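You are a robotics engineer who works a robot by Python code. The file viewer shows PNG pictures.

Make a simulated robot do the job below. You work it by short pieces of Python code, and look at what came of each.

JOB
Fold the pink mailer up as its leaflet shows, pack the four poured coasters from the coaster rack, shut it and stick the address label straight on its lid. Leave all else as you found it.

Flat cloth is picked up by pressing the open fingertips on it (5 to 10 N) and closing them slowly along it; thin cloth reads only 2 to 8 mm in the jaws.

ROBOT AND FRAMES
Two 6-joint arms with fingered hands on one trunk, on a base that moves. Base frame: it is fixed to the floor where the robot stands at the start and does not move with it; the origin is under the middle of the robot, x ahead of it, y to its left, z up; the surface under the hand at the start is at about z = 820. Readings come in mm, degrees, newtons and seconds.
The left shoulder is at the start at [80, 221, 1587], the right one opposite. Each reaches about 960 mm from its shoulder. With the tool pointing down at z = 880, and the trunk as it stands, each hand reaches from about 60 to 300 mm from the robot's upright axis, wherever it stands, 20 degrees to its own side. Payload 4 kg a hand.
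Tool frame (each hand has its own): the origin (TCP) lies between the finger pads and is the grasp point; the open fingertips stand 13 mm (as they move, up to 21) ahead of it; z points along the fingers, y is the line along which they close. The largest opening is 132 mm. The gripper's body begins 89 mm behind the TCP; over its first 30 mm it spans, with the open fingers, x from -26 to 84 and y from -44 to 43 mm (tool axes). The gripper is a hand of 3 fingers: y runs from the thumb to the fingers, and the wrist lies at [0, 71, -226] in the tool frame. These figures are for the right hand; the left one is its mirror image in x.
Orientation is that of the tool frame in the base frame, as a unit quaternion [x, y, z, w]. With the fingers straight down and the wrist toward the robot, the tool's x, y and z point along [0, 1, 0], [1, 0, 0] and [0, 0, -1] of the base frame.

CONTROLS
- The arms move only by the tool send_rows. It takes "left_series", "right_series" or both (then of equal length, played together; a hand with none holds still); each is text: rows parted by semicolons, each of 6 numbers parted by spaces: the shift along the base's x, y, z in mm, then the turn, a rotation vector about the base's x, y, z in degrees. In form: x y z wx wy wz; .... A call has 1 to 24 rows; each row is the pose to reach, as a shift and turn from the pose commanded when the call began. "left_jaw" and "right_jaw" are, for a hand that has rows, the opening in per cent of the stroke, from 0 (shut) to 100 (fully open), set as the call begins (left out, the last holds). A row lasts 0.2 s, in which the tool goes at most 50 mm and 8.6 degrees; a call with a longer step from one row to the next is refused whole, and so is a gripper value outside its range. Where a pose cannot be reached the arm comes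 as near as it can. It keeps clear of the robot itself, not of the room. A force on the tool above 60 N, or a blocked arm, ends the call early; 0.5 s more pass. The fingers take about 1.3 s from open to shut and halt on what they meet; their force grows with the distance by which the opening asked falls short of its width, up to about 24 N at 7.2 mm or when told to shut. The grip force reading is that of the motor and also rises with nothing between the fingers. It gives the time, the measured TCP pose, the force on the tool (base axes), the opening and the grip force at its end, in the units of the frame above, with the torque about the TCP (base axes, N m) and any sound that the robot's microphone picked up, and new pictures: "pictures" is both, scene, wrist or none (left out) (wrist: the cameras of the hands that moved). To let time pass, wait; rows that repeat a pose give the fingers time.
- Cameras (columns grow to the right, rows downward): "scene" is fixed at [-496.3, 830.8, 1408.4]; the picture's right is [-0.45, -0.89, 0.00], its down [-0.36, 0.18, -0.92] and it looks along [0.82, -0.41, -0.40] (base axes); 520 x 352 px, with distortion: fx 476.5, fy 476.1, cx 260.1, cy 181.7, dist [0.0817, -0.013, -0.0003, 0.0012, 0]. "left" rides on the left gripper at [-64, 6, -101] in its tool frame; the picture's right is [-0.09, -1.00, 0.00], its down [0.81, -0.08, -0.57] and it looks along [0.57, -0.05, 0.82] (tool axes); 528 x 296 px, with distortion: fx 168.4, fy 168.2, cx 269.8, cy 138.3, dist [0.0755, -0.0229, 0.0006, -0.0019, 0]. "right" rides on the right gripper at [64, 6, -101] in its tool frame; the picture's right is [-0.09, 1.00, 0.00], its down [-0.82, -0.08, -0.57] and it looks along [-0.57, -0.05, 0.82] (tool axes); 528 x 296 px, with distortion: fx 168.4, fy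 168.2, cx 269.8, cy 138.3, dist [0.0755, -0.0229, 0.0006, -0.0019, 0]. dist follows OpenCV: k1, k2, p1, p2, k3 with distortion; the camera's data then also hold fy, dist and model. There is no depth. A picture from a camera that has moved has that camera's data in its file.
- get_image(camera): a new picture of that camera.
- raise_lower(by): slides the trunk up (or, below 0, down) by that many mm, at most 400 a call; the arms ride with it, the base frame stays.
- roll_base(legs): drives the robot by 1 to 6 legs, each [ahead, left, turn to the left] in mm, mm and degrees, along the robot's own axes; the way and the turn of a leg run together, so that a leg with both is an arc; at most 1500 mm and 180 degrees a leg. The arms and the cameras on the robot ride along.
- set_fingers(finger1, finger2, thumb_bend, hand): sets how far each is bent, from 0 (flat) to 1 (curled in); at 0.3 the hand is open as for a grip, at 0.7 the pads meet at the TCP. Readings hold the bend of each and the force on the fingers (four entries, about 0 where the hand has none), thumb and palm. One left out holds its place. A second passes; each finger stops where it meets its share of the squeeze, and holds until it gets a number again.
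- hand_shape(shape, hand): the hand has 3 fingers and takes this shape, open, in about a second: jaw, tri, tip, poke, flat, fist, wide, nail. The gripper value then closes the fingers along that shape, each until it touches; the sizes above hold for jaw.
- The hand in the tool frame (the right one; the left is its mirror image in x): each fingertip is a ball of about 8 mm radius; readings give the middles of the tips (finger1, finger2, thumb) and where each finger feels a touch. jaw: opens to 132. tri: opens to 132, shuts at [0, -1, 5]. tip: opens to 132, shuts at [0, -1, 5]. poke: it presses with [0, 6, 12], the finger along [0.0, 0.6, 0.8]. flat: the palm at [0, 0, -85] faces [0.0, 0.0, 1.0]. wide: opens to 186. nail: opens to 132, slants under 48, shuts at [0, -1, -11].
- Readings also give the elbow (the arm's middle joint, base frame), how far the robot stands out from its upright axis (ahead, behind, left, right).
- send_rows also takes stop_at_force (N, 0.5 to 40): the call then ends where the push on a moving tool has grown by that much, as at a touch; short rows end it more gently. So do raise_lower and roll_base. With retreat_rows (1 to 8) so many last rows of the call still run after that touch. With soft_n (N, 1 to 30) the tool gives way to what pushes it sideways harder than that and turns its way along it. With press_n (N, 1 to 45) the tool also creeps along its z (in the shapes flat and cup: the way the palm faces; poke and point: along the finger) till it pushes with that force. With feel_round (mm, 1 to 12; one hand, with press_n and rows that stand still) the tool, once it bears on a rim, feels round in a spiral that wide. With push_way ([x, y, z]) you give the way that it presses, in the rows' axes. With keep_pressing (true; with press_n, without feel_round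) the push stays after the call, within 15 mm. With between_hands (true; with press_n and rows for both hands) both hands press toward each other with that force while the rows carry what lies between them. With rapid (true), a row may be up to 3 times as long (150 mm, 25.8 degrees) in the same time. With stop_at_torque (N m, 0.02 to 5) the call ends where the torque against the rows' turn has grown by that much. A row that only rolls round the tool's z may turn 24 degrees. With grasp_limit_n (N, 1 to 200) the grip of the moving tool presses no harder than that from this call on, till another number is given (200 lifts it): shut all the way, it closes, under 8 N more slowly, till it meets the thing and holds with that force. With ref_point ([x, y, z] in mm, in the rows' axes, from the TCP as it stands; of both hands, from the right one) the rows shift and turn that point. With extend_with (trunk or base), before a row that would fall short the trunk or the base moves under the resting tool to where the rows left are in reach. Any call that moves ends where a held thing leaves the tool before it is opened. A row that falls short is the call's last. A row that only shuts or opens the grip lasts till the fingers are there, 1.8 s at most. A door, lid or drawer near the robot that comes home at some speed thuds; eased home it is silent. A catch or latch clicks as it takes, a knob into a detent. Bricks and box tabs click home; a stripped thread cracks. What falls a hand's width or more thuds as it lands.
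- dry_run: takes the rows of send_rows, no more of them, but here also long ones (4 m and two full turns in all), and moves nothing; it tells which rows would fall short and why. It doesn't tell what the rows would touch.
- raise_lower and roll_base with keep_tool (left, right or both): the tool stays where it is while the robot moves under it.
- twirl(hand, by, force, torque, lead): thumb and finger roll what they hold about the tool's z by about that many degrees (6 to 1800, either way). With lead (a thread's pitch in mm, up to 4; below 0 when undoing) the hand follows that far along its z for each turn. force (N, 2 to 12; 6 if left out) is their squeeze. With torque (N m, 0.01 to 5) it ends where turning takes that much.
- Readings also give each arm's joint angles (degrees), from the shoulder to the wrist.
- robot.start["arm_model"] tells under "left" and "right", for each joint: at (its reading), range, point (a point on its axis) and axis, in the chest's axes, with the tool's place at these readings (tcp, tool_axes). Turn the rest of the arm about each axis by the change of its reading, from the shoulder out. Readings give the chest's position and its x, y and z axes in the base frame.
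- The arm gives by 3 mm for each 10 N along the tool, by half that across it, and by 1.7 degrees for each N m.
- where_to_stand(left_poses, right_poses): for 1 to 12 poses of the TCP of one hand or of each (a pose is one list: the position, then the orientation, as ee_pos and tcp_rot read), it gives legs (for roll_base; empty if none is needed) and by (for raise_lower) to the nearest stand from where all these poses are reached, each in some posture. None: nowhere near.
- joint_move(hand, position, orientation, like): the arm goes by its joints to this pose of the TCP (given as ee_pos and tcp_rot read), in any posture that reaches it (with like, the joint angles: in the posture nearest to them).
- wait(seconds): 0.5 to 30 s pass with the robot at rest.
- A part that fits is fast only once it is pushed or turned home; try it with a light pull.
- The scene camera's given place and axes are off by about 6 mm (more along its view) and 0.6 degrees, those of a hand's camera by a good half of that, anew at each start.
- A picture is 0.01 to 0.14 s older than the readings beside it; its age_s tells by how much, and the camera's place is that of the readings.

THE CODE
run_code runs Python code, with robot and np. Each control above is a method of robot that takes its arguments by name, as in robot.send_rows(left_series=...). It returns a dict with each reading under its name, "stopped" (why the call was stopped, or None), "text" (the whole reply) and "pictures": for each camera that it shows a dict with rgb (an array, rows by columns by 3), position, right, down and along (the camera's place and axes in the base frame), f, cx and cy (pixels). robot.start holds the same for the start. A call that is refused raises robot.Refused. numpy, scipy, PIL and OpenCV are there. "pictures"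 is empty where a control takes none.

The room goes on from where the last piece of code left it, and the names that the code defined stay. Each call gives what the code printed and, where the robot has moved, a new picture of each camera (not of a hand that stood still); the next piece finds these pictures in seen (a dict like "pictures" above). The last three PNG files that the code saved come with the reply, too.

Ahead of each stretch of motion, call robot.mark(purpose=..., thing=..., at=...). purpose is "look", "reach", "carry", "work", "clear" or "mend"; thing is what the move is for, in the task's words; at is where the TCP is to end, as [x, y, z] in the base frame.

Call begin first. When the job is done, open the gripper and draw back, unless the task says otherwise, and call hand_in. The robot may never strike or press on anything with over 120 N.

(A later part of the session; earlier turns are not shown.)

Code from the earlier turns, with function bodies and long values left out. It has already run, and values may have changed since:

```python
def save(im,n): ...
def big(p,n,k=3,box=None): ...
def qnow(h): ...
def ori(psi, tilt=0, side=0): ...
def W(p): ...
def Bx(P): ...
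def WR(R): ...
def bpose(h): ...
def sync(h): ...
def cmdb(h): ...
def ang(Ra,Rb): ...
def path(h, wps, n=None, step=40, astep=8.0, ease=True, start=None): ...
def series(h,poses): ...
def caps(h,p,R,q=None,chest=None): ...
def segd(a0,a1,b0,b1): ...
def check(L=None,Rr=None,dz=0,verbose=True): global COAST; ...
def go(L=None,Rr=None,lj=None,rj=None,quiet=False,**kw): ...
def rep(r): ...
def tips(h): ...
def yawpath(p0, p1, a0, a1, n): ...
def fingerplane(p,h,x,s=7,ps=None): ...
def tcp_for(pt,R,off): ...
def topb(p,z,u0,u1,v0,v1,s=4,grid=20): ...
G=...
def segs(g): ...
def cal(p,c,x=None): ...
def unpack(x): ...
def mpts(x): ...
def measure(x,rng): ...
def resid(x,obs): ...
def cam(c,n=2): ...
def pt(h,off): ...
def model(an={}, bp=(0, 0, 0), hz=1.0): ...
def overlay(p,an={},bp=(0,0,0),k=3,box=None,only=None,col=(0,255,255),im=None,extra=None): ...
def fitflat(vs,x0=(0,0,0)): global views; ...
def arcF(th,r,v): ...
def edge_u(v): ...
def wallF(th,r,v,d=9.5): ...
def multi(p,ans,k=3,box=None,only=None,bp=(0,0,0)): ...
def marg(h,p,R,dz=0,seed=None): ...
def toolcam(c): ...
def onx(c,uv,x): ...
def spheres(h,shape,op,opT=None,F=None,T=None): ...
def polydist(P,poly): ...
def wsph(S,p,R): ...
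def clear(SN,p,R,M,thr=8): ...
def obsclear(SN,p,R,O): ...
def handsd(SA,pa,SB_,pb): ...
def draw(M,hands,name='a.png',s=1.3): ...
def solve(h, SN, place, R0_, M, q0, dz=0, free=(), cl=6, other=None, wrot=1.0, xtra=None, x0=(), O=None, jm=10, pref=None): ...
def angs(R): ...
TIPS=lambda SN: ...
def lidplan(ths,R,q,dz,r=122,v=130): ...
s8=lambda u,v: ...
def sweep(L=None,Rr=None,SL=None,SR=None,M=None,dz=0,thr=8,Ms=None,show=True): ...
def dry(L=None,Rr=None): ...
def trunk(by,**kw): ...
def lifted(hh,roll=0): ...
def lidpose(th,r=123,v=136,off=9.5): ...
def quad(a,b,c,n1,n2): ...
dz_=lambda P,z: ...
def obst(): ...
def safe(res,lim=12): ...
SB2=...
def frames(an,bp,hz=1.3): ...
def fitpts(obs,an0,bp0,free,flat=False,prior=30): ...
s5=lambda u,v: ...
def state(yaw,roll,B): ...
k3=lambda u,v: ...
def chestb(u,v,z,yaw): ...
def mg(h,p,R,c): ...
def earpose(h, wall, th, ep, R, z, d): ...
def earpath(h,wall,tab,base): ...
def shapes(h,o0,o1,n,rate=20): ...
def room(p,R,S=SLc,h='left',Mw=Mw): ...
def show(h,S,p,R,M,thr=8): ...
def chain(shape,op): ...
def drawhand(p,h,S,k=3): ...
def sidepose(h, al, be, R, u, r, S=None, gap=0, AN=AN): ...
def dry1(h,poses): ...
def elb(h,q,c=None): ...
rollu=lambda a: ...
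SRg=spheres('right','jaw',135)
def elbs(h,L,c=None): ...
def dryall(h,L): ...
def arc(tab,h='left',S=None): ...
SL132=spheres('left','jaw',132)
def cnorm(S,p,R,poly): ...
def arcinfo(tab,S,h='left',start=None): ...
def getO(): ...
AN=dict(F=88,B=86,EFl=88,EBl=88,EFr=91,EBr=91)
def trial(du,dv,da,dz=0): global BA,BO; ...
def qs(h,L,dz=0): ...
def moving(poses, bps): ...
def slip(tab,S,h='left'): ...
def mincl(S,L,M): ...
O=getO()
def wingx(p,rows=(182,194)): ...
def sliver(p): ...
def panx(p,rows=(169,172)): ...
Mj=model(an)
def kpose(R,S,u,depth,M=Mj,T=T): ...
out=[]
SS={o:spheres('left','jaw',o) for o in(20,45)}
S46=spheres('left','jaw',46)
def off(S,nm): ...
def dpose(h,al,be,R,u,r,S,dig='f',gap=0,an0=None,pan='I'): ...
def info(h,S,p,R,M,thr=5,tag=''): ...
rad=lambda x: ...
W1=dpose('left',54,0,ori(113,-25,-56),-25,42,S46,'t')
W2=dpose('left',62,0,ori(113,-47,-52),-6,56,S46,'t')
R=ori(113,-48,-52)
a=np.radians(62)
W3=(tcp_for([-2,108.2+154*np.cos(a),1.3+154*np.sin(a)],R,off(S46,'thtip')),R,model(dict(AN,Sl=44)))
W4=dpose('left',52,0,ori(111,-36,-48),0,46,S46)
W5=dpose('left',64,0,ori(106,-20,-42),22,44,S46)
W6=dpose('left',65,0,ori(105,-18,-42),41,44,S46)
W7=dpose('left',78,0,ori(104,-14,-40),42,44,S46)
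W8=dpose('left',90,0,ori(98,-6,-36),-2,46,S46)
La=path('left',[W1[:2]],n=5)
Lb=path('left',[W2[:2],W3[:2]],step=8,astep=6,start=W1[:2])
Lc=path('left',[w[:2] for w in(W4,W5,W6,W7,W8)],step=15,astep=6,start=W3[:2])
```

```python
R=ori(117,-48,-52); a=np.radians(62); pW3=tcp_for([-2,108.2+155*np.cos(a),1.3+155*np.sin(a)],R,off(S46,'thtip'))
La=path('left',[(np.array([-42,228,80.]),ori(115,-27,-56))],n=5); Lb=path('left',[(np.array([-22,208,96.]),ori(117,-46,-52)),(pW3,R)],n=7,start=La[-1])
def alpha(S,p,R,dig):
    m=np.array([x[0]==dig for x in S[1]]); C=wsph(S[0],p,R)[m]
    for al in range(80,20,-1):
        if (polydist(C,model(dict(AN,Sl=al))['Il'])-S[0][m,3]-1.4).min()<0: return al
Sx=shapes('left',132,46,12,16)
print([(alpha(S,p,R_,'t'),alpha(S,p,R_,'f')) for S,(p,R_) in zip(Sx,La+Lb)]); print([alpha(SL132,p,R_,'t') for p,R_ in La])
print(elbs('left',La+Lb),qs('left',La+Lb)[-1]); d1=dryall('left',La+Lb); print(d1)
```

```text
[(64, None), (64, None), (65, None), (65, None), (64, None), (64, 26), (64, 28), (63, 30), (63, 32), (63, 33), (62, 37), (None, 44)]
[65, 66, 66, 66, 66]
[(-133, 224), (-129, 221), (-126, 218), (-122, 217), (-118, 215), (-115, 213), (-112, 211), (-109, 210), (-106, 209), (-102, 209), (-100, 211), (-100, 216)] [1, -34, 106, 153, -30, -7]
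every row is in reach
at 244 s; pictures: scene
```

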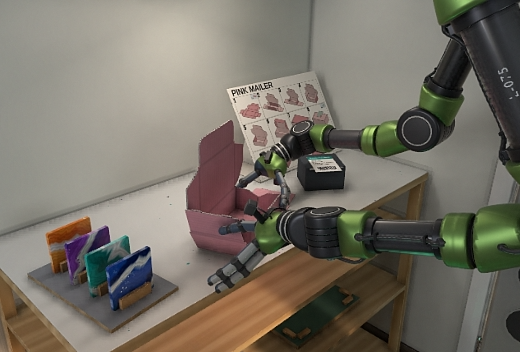

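```python
robot.mark(purpose='mend',thing='pink mailer left side wall',at=W(Lb[-1][0]).tolist())
r=go(La+Lb,[cmdb('right')],lj=35,rj=0,grasp_limit_n=22)
pl_=cam('left');ps_=cam('scene',4)
save(multi(pl_,[dict(AN,Sl=44),dict(AN,Sl=60)],k=3,only=['Il']),'l.png');save(overlay(ps_,dict(AN,Sl=44),(0,0,0),k=5,box=SB2,only=['Il','Sl','Wl','F','L']),'s.png')
```

```text
t 247.3 stopped: None chest z 1451.0
  left box [-15.5 201.3 118. ] err [-0.5  1.6  1.2] 0.9 F [-1.3 -0.2 -0.3] open 46.0 ff [0.1, 0.3, 0.0, 0.1, 0.0, 0.0]
  right box [ -8.  -95.6  39.7] err [-0.4  1.1  1.2] 0.8 F [0.2 0.1 0. ] open 129.3 ff [17.0, 10.2, 0.0, 0.0, 25.4, 0.0]
     left_touch: [-, [12.7, 23.8, 4.1], -]
     right_touch: [[11.8, 59.5, 5.1], [-11.4, 59.1, 5.7], [-1.8, -73.6, -9.6]]
     left joints allow a turn about the tool's z of: [20.0, 0.0]
     right joints allow a turn about the tool's z of: [10.0, -80.0]
     stops so far: 1, the hardest at 64 N
at 247 s; pictures: scene, left, l.png, s.png
```

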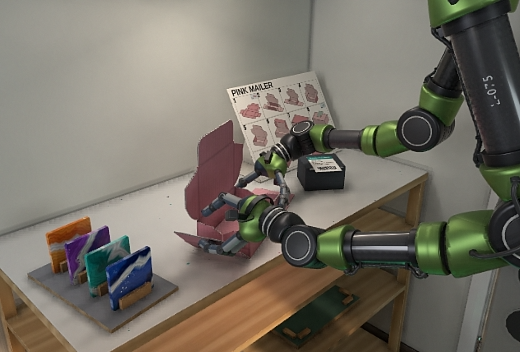

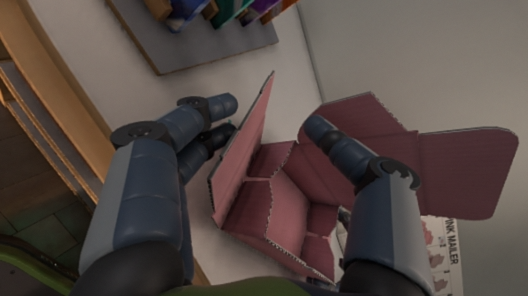

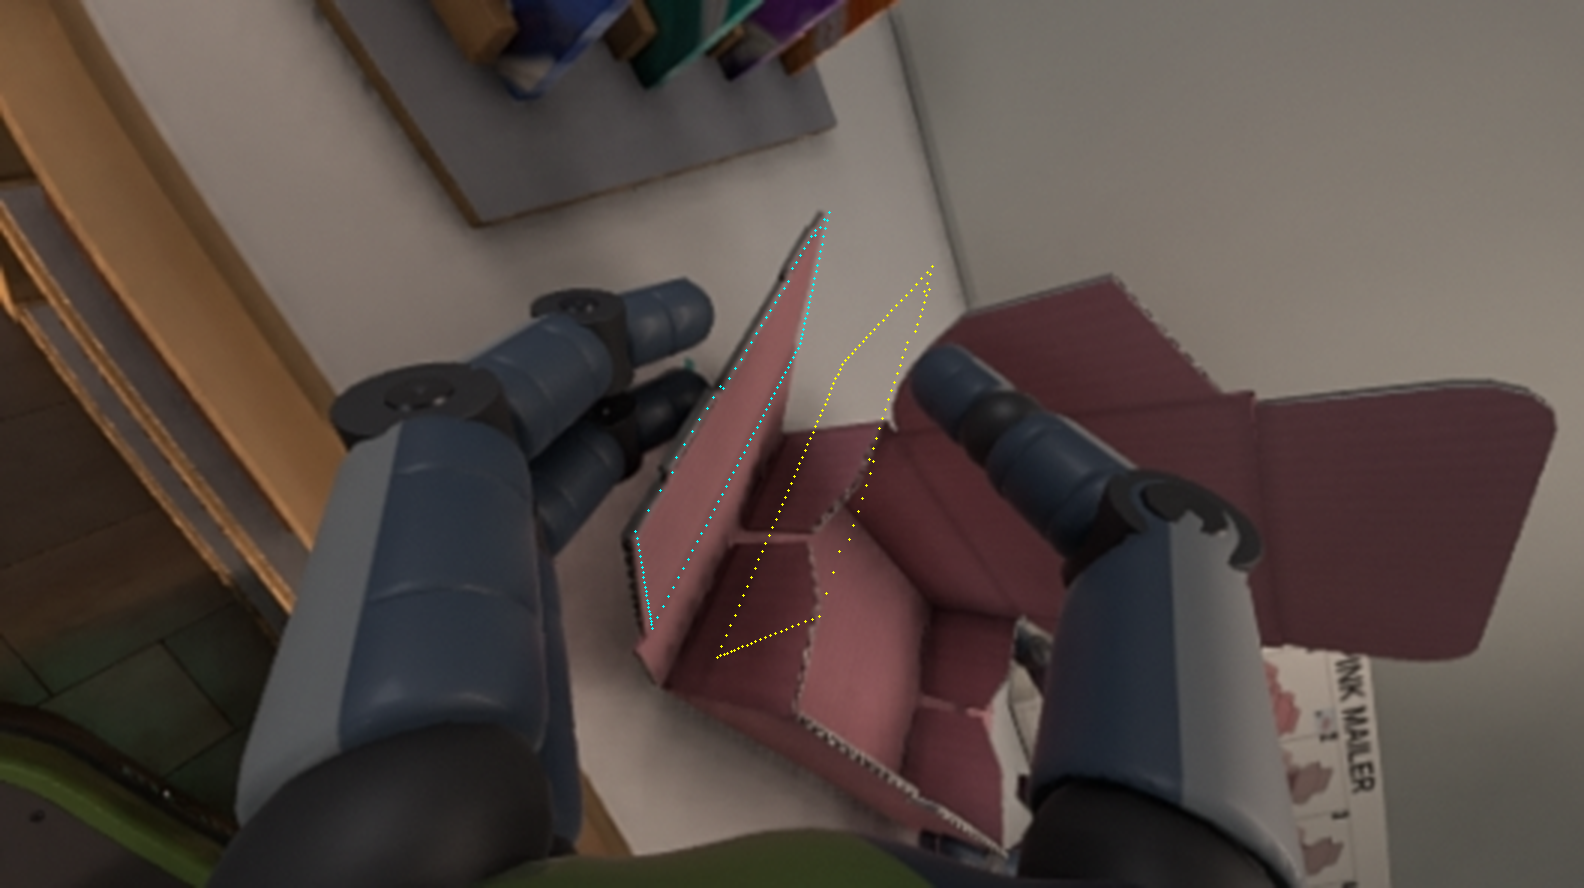

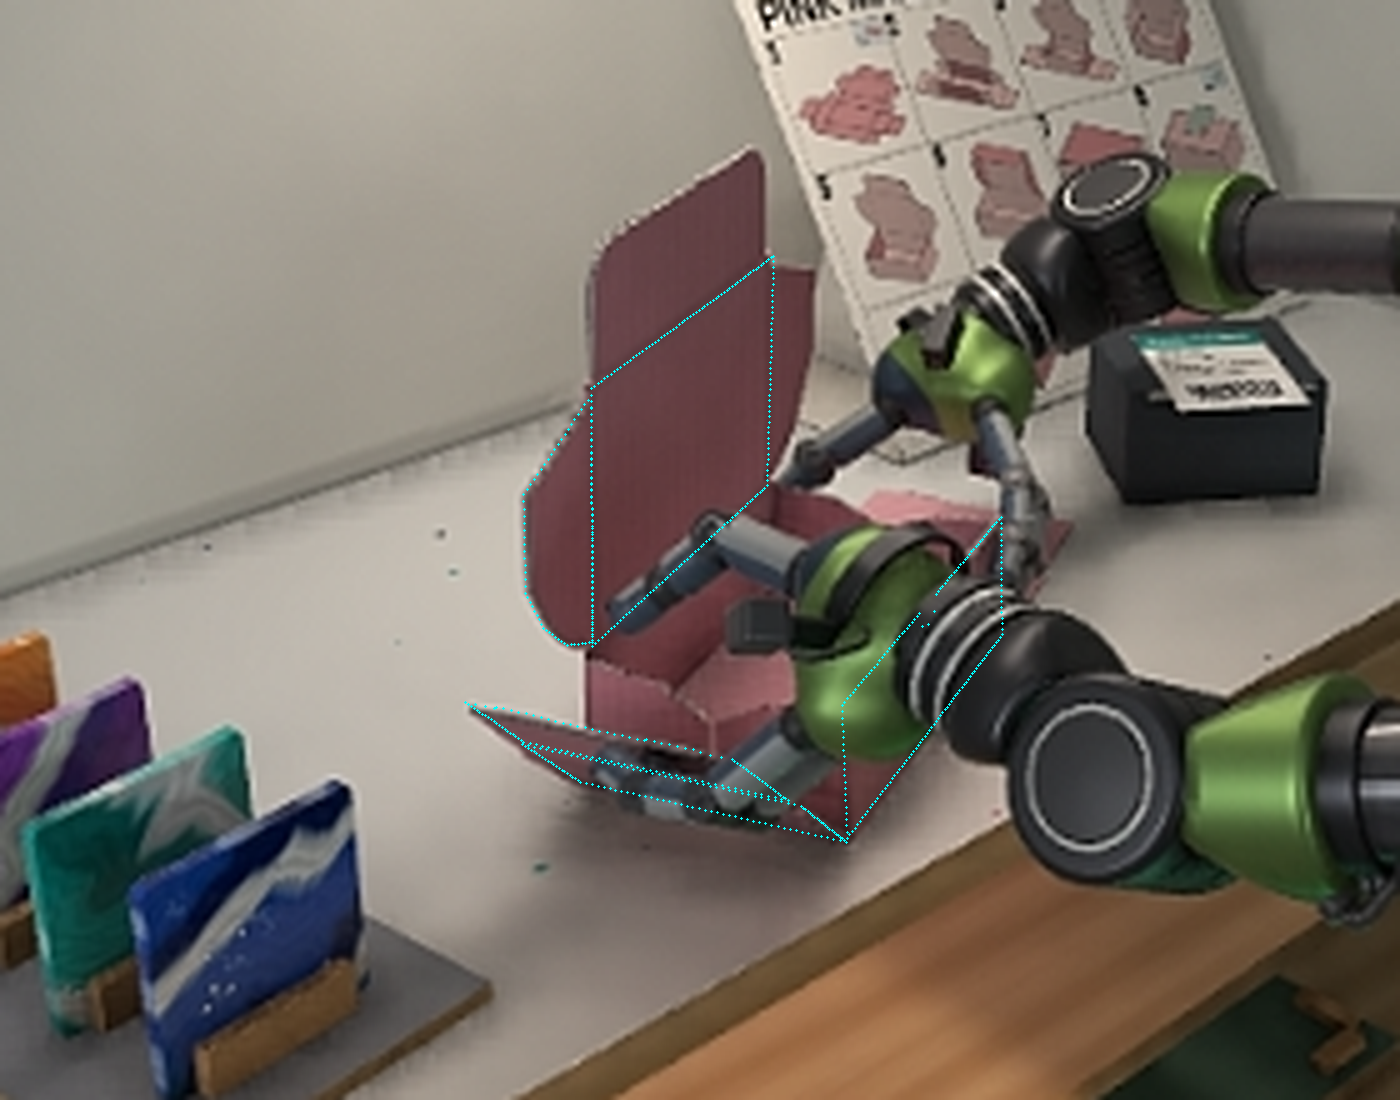

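```python
W4=dpose('left',53,0,ori(113,-36,-48),4,52,S46); W5=dpose('left',62,0,ori(107,-22,-43),24,50,S46); W6=dpose('left',64,0,ori(105,-19,-42),43,49,S46); W7=dpose('left',78,0,ori(104,-14,-40),43,49,S46)
for i,w in enumerate([W4,W5,W6,W7]): info('left',S46,*w,tag='W%d'%(i+4))
Lc=path('left',[w[:2] for w in(W4,W5,W6)],step=10,astep=5); print(len(Lc),[alpha(S46,p,R_,'f') for p,R_ in Lc],elbs('left',Lc)); d1=dryall('left',Lc); print(d1)
w0_=wingx(cam('right',4))
if 'every row' in d1:
    robot.mark(purpose='work',thing='pink mailer left side wall',at=W(W7[0]).tolist())
    r=go(Lc); pr_=cam('right',6); print(w0_,wingx(pr_)); big(pr_,'r.png',12,(225,140,315,215)); pl_=cam('left'); big(pl_,'l.png')
```

```text
W4 [10, 177, 112] [113, -36, -48] {'th': [23, 154, 128], 'f1': [9, 208, 98], 'f2': [-1, 192, 84]} {'f21-Il': -0.1} {}
W5 [29, 149, 122] [107, -22, -43] {'th': [40, 121, 130], 'f1': [31, 182, 114], 'f2': [17, 171, 99]} {'f23-Il': 0.2, 'f22-Il': 0.4, 'f12-Il': 4.7, 'f21-Il': 0.2, 'f13-Il': 2.8, 'f2tip-Il': -0.1, 'f1tip-Il': 2.5} {}
W6 [47, 144, 122] [105, -19, -42] {'th': [57, 115, 129], 'f1': [51, 177, 116], 'f2': [35, 167, 100]} {'thtip-Wl': -5.3, 'th3-Wl': -2.6, 'th2-Wl': 2.5, 'f23-Il': 0.3, 'f22-Il': 0.7, 'f12-Il': 3.2, 'f21-Il': 4.2, 'f13-Il': 2.4, 'f2tip-Il': -0.1, 'f1tip-Il': 1.9} {}
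W7 [47, 116, 131] [104, -14, -40] {'th': [57, 87, 136], 'f1': [51, 149, 127], 'f2': [35, 141, 113]} {'thtip-L': -5.1, 'th3-L': -2.5, 'th2-L': 2.1, 'f1tip-Wl': 0.7, 'thtip-Wl': 1.2, 'th3-Wl': 3.7, 'f1tip-Il': 4.6, 'f23-Il': 1.2, 'f22-Il': 3.3, 'f2tip-Il': -0.2} {}
9 [45, 48, 51, 54, 57, 59, 61, 63, 64] [(-95, 215), (-88, 215), (-80, 215), (-72, 216), (-64, 218), (-53, 220), (-40, 222), (-27, 221), (-14, 220)]
every row is in reach
t 249.6 stopped: None chest z 1452.9
  left box [ 45.  146.4 121.3] err [-2.   2.6 -0.3] 0.6 F [-2.3  1.1  0.1] open 46.0 ff [0.1, 0.9, 0.0, 0.1, 1.3, 0.0]
  right box [ -7.5 -96.   39.3] err [0.1 0.6 0.8] 1.0 F [ 2.2 -0.8  0.9] open 129.9 ff [16.6, 8.8, 0.0, 0.0, 26.7, 0.0]
     left_touch: [-, [11.8, 24.5, 4.3], [-4.8, -35.6, 13.1]]
     right_touch: [[12.6, 59.1, 4.9], [-11.0, 57.9, 6.4], [-0.9, -73.8, -9.9]]
     left joints allow a turn about the tool's z of: [310.0, -30.0]
     stops so far: 1, the hardest at 64 N
249.36 247.61
at 250 s; pictures: scene, left, r.png, l.png
```

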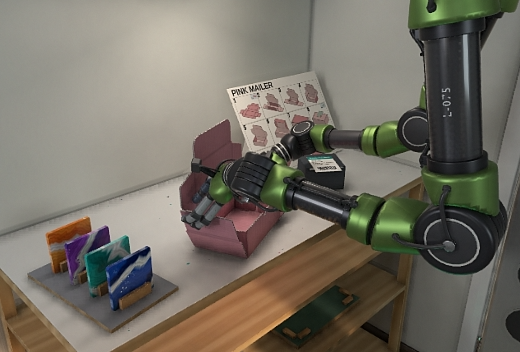

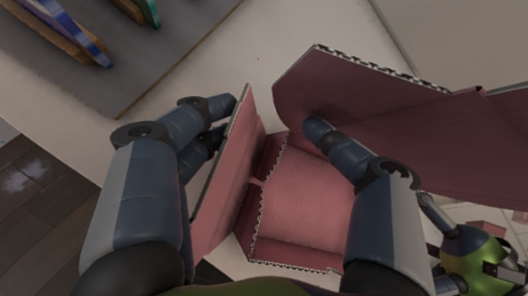

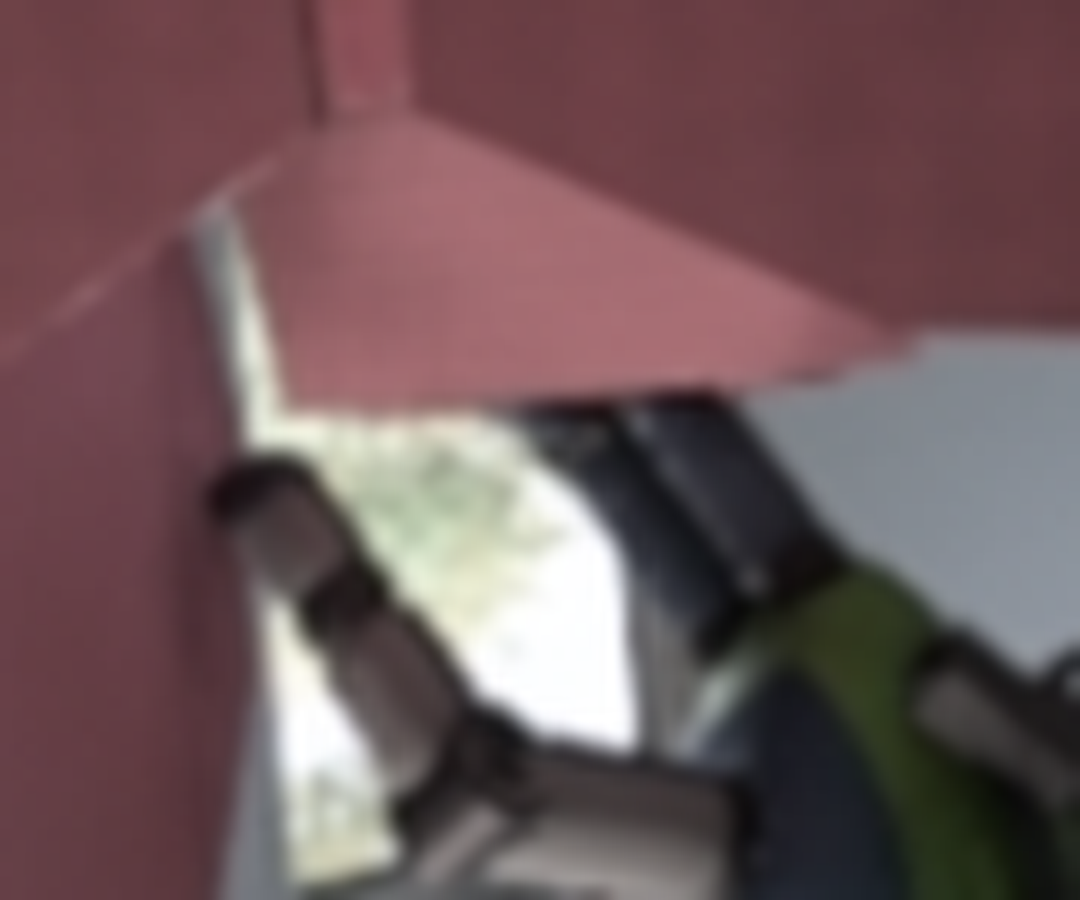

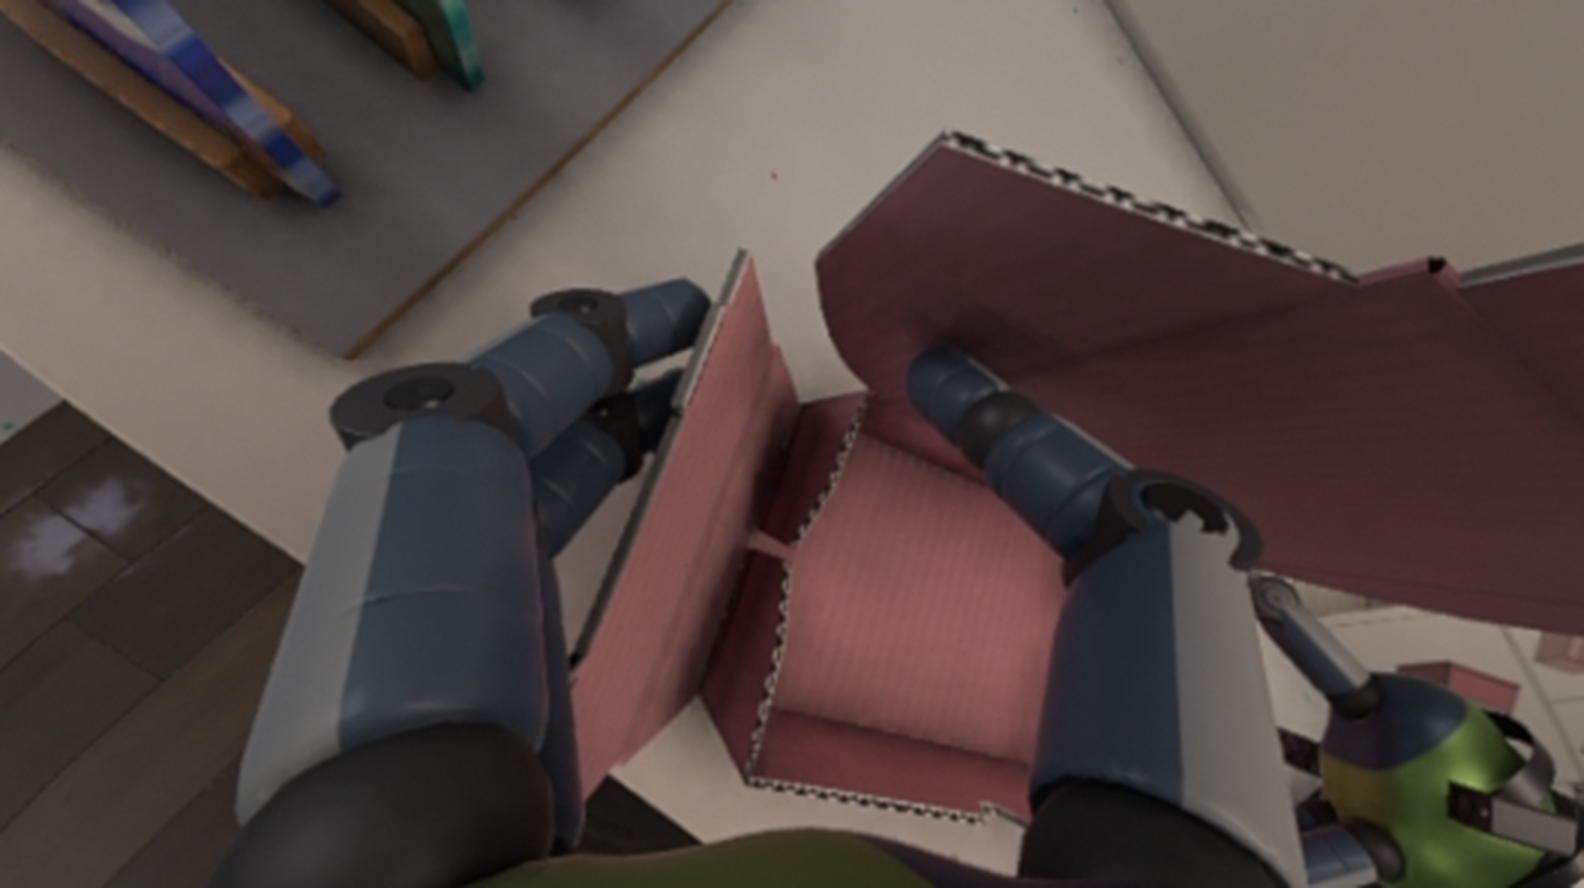

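```python
W7=dpose('left',75,0,ori(104,-15,-40),43,49,S46); W8=dpose('left',85,0,ori(103,-11,-39),43,49,S46)
for i,w in enumerate([W7,W8]): info('left',S46,*w,tag='W%d'%(i+7))
Lc=path('left',[w[:2] for w in(W7,W8)],n=8); d1=dryall('left',Lc); print(d1)
if 'every row' in d1:
    r=go(Lc); pr_=cam('right',4); ps_=cam('scene',4); pl_=cam('left')
    save(overlay(pl_,dict(AN,Sl=85),(0,0,0),k=3,only=['Il','Sl','F']),'l.png'); big(pr_,'r.png',8,(215,120,335,215))
```

```text
W7 [47, 122, 130] [104, -15, -40] {'th': [57, 93, 135], 'f1': [51, 155, 125], 'f2': [35, 147, 111]} {'thtip-L': -5.0, 'th3-L': -2.4, 'th2-L': 2.3, 'f1tip-Wl': 0.8, 'thtip-Wl': -3.8, 'th3-Wl': -0.8, 'th2-Wl': 4.7, 'f1tip-Il': 4.1, 'f23-Il': 1.0, 'f22-Il': 2.8, 'f2tip-Il': -0.1} {}
W8 [47, 101, 133] [103, -11, -39] {'th': [56, 72, 136], 'f1': [52, 135, 131], 'f2': [34, 128, 116]} {'thtip-L': -4.3, 'th3-L': -1.8, 'th2-L': 2.6, 'f1tip-Wl': 0.3, 'f13-Wl': 4.7, 'f2tip-Il': -0.1, 'f23-Il': 1.7, 'f22-Il': 4.8} {}
every row is in reach
t 251.7 stopped: None chest z 1452.9
  left box [ 44.9 101.3 131.1] err [-1.7 -0.1 -2.2] 0.6 F [-1.   1.6 -0.5] open 46.0 ff [0.1, 1.0, 0.0, 0.1, 0.7, 0.0]
  right box [ -7.1 -96.7  39.6] err [ 0.5 -0.   1.1] 1.0 F [ 0.7 -2.2  2.4] open 129.9 ff [16.4, 8.8, 0.1, 0.0, 26.1, 0.0]
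     left_touch: [-, [13.7, 25.4, 4.9], [-5.0, -35.9, 14.8]]
     right_touch: [[11.7, 59.3, 4.4], [-10.8, 58.2, 5.8], [-0.5, -73.4, -9.3]]
     left joints allow a turn about the tool's z of: [120.0, -20.0]
     stops so far: 1, the hardest at 64 N
at 252 s; pictures: scene, left, l.png, r.png
```

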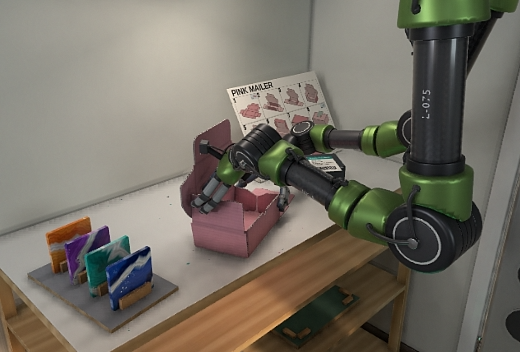

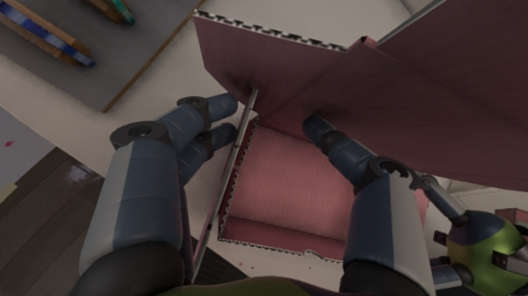

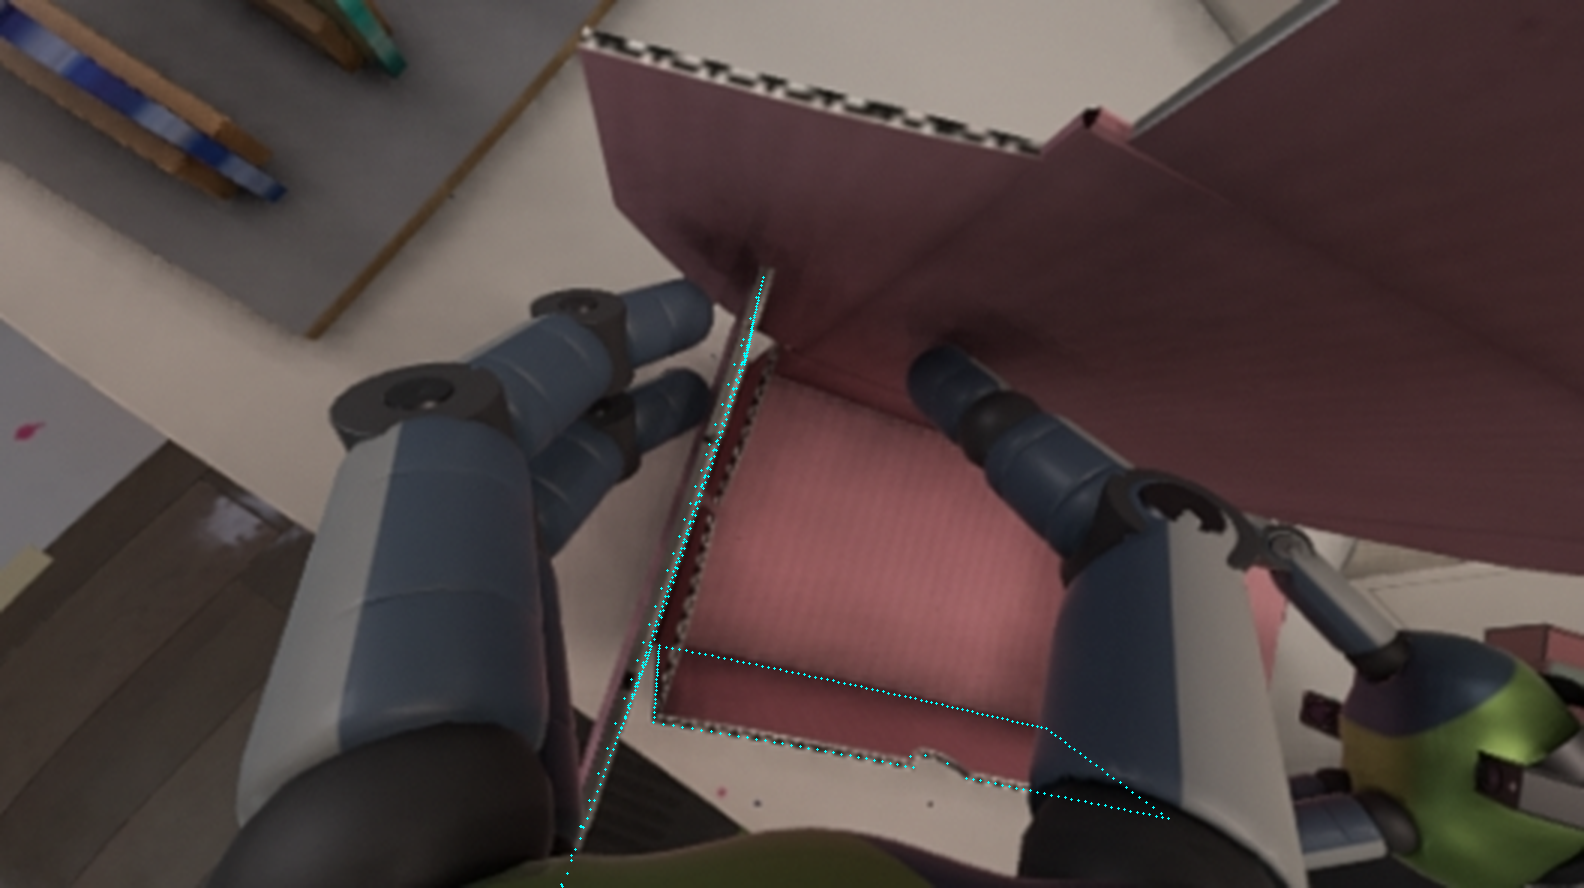

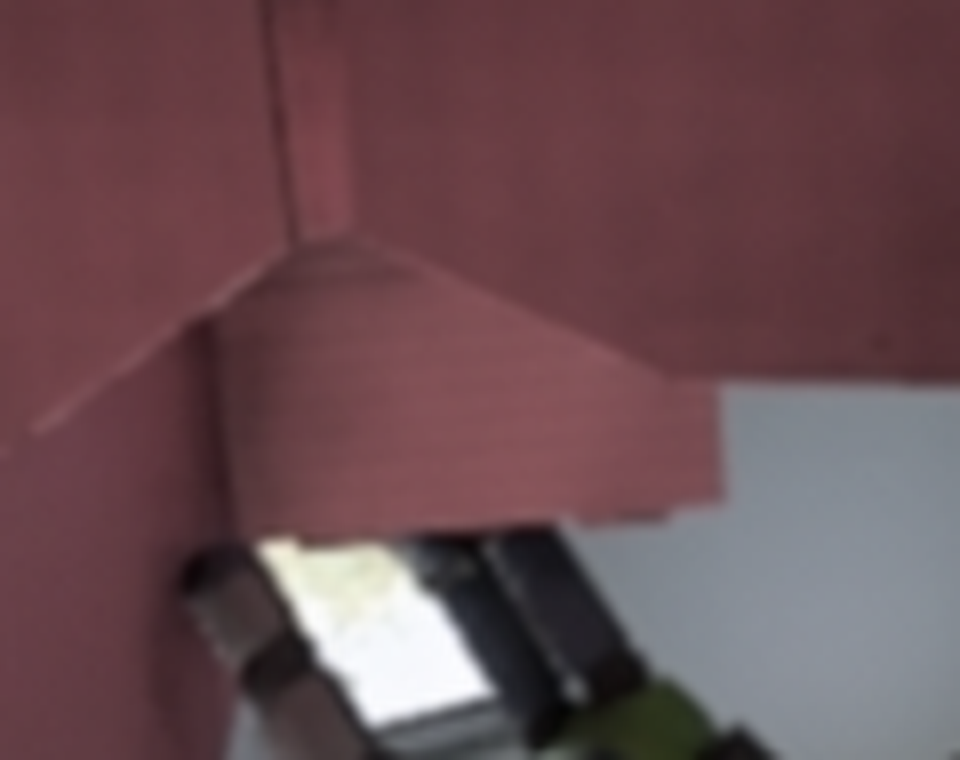

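```python
def fpose(h,al,be,R,u,r,S,gap=0,an0=None):
    # like dpose, but (u,r) is the place of the lower finger's tip
    s=1 if h=='left' else -1; n_='l' if s>0 else 'r'; an=dict(an0 or AN); an.update({'S'+n_:al,'I'+n_:be}); T=frames(an,(0,0,0))['I'+n_]; n=-T[:3,2]; M=model(an)
    tt=min((off(S,'f1tip'),off(S,'f2tip')),key=lambda t:(R@t)[2])
    p=tcp_for((T@[u,s*(G['s2']+r),1,1])[:3]+n*9.4,R,tt); m=np.array([x[0]=='f' for x in S[1]])
    for k in np.arange(30,-3,-0.25):
        if (polydist(wsph(S[0],p+n*k,R)[m],M['I'+n_])-S[0][m,3]-1.4).min()<gap: break
    return p+n*k,R,M
TB=[(88,0,100,-6,-35,5,46),(90,22,98,0,-32,0,48),(90,45,96,5,-30,-2,49),(90,68,95,9,-28,-3,49),(90,90,94,12,-27,-3,49),(90,112,94,14,-26,-3,50),(90,135,94,15,-26,-3,51),(90,152,94,15,-26,-3,50),(90,165,94,15,-26,-3,48),(90,179,94,15,-26,-3,46)]
WB=[fpose('left',al,be,ori(ps,tl,sd),u,rr,S46) for al,be,ps,tl,sd,u,rr in TB]
for t,w in zip(TB,WB): info('left',S46,*w,tag=str(t[1]))
LL=[w[:2] for w in WB]; print(elbs('left',LL),qs('left',LL)[::3],[handsd(S46,x,SRg,cmdb('right'))[0] for x in LL]); print(dryall('left',LL))
```

```text
0 [17, 94, 136] [100, -6, -35] {'th': [25, 63, 136], 'f1': [24, 126, 135], 'f2': [5, 122, 122]} {'f1tip-Il': 4.1, 'f23-Il': 1.7, 'f2tip-Il': -0.2} {}
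22 [12, 68, 135] [98, 0, -32] {'th': [18, 37, 131], 'f1': [20, 100, 137], 'f2': [0, 97, 124]} {'f23-Il': 3.7, 'f2tip-Il': -0.1} {}
45 [9, 46, 124] [96, 5, -30] {'th': [14, 16, 118], 'f1': [19, 78, 129], 'f2': [-2, 77, 117]} {'f2tip-Il': -0.2} {}
68 [8, 31, 107] [95, 9, -28] {'th': [13, 1, 98], 'f1': [18, 62, 113], 'f2': [-3, 62, 102]} {'f2tip-Il': -0.2} {}
90 [8, 23, 86] [94, 12, -27] {'th': [12, -7, 76], 'f1': [18, 54, 94], 'f2': [-3, 54, 83]} {'f2tip-Il': -0.2} {}
112 [8, 21, 65] [94, 14, -26] {'th': [12, -8, 54], 'f1': [19, 52, 73], 'f2': [-3, 53, 63]} {'f2tip-Il': -0.2} {}
135 [8, 28, 44] [94, 15, -26] {'th': [12, -1, 32], 'f1': [19, 58, 52], 'f2': [-3, 60, 42]} {'f23-Il': 3.4, 'f2tip-Il': -0.2} {}
152 [8, 38, 33] [94, 15, -26] {'th': [12, 9, 21], 'f1': [19, 69, 41], 'f2': [-3, 70, 31]} {'f23-Il': 1.9, 'f2tip-Il': -0.1} {}
165 [8, 48, 28] [94, 15, -26] {'th': [12, 20, 16], 'f1': [19, 79, 36], 'f2': [-3, 80, 26]} {'f21-Pl': 4.8, 'f23-Il': 0.3, 'f22-Il': 0.6, 'f12-Il': 4.4, 'f21-Il': 4.8, 'f13-Il': 4.1, 'f2tip-Il': -0.1, 'f1tip-Il': 3.7} {}
179 [8, 53, 25] [94, 15, -26] {'th': [12, 24, 14], 'f1': [19, 84, 34], 'f2': [-3, 85, 24]} {'thtip-base': 3.3, 'f22-Pl': 1.9, 'f21-Pl': -0.1, 'f12-Pl': 3.1, 'f22-Il': 1.3, 'f23-Il': 4.5, 'f21-Il': -0.1, 'f12-Il': 3.0} {}
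[(16, 233), (46, 229), (69, 222), (88, 213), (99, 207), (105, 203), (103, 205), (98, 208), (92, 211), (90, 213)] [[-13, -15, 120, 23, -53, 110], [-26, -4, 110, 8, -67, 121], [-28, -1, 97, 5, -63, 121], [-25, -3, 97, 7, -60, 118]] [175.1, 153.6, 131.5, 107.8, 89.2, 79.0, 76.4, 80.1, 85.8, 87.7]
every row is in reach
at 252 s; pictures: scene
```

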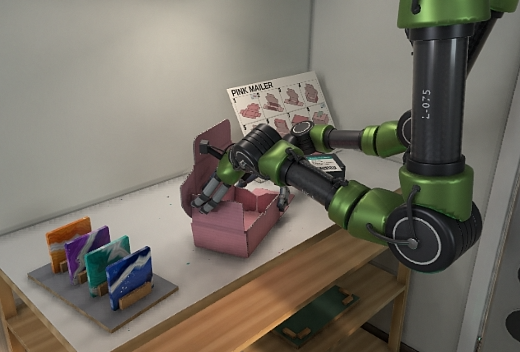

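```python
Lc=path('left',LL[:2],step=9,astep=4); print(len(Lc))
robot.mark(purpose='work',thing='pink mailer left side wall',at=W(LL[-1][0]).tolist())
r=go(Lc); ps_=cam('scene',4); pl_=cam('left')
save(overlay(pl_,dict(AN,Sl=90,Il=22),(0,0,0),k=3,only=['Il','Sl','F']),'l.png'); save(overlay(ps_,dict(AN,Sl=90,Il=22),(0,0,0),k=5,box=SB2,only=['Il','Sl','F','Wl']),'s.png')
```

```text
7
t 253.6 stopped: None chest z 1452.9
  left box [ 12.3  70.2 134.9] err [0.5 2.5 0.3] 0.8 F [ 0.6  2.1 -0.4] open 46.1 ff [0.0, 2.4, 0.1, 0.0, 0.0, 0.0]
  right box [ -9.2 -95.7  39.5] err [-1.6  0.9  1. ] 0.8 F [-0.8 -1.5  0.9] open 129.9 ff [17.4, 10.2, 0.0, 0.1, 23.8, 0.1]
     left_touch: [-, [13.0, 26.9, 6.5], -]
     right_touch: [[11.8, 59.0, 5.5], [-10.9, 58.3, 5.9], [-0.9, -73.7, -10.3]]
     left joints allow a turn about the tool's z of: [80.0, -40.0]
     stops so far: 1, the hardest at 64 N
at 254 s; pictures: scene, left, l.png, s.png
```

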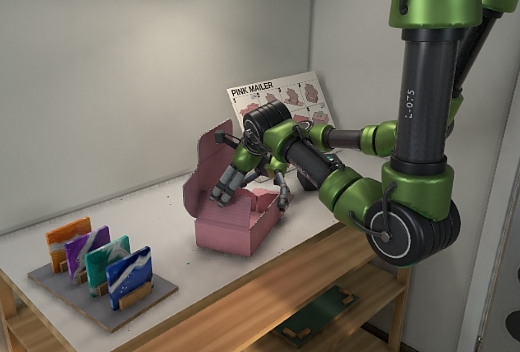

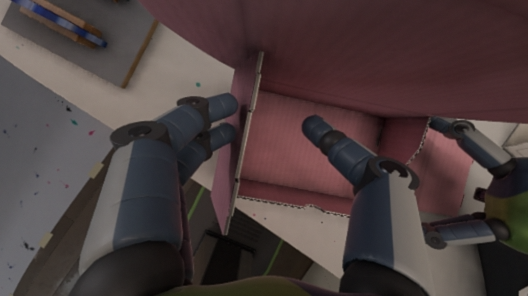

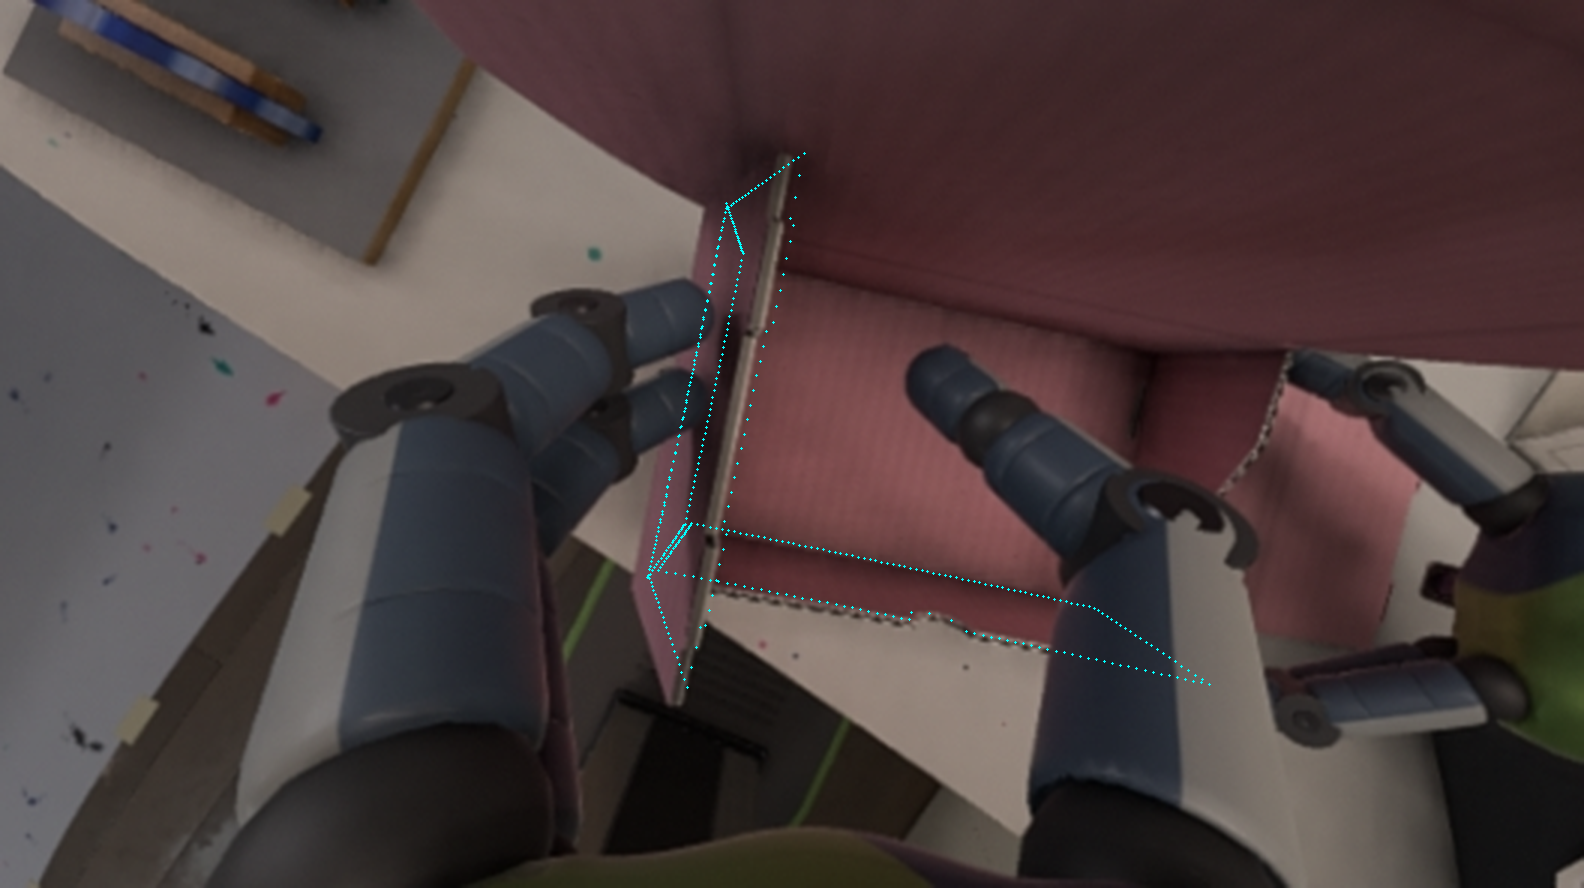

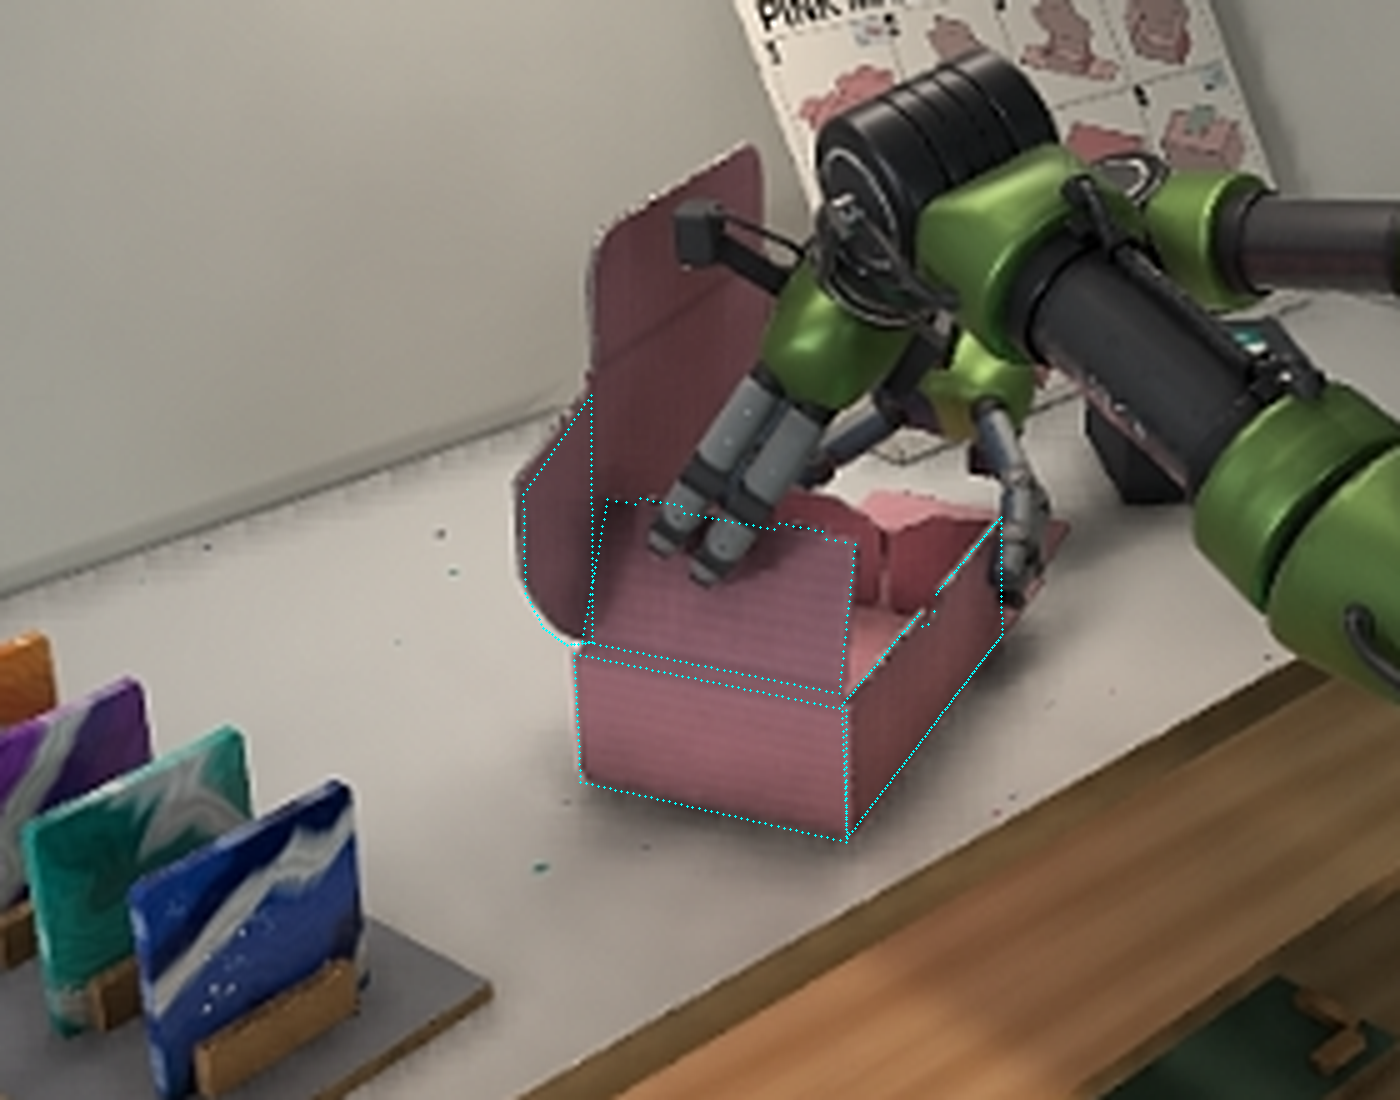

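```python
Lc=path('left',LL[2:5],step=9,astep=4); print(len(Lc))
r=go(Lc); ps_=cam('scene',4); pl_=cam('left'); pr_=cam('right')
save(overlay(pl_,dict(AN,Sl=90,Il=90),(0,0,0),k=3,only=['Il','Sl','F']),'l.png'); big(ps_,'s.png',8,(170,170,310,270)); big(pr_,'r.png')
```

```text
8
t 255.9 stopped: None chest z 1453.0
  left box [ 6.7 22.3 86.6] err [-0.9 -0.4  0.2] 0.6 F [0.7 0.7 3.2] open 44.1 ff [0.0, 3.3, 0.0, 0.1, 0.0, 0.0]
  right box [ -8.9 -96.1  39.2] err [-1.3  0.5  0.7] 0.7 F [-0.2 -2.1  0.4] open 130.0 ff [17.6, 9.6, 0.0, 0.0, 25.7, 0.1]
     left_touch: [-, [15.9, 27.3, 14.0], -]
     right_touch: [[11.7, 59.2, 5.5], [-11.1, 59.1, 6.1], [-0.5, -75.2, -10.2]]
     left joints allow a turn about the tool's z of: [70.0, -30.0]
     stops so far: 1, the hardest at 64 N
at 256 s; pictures: scene, left, l.png, s.png, r.png
```

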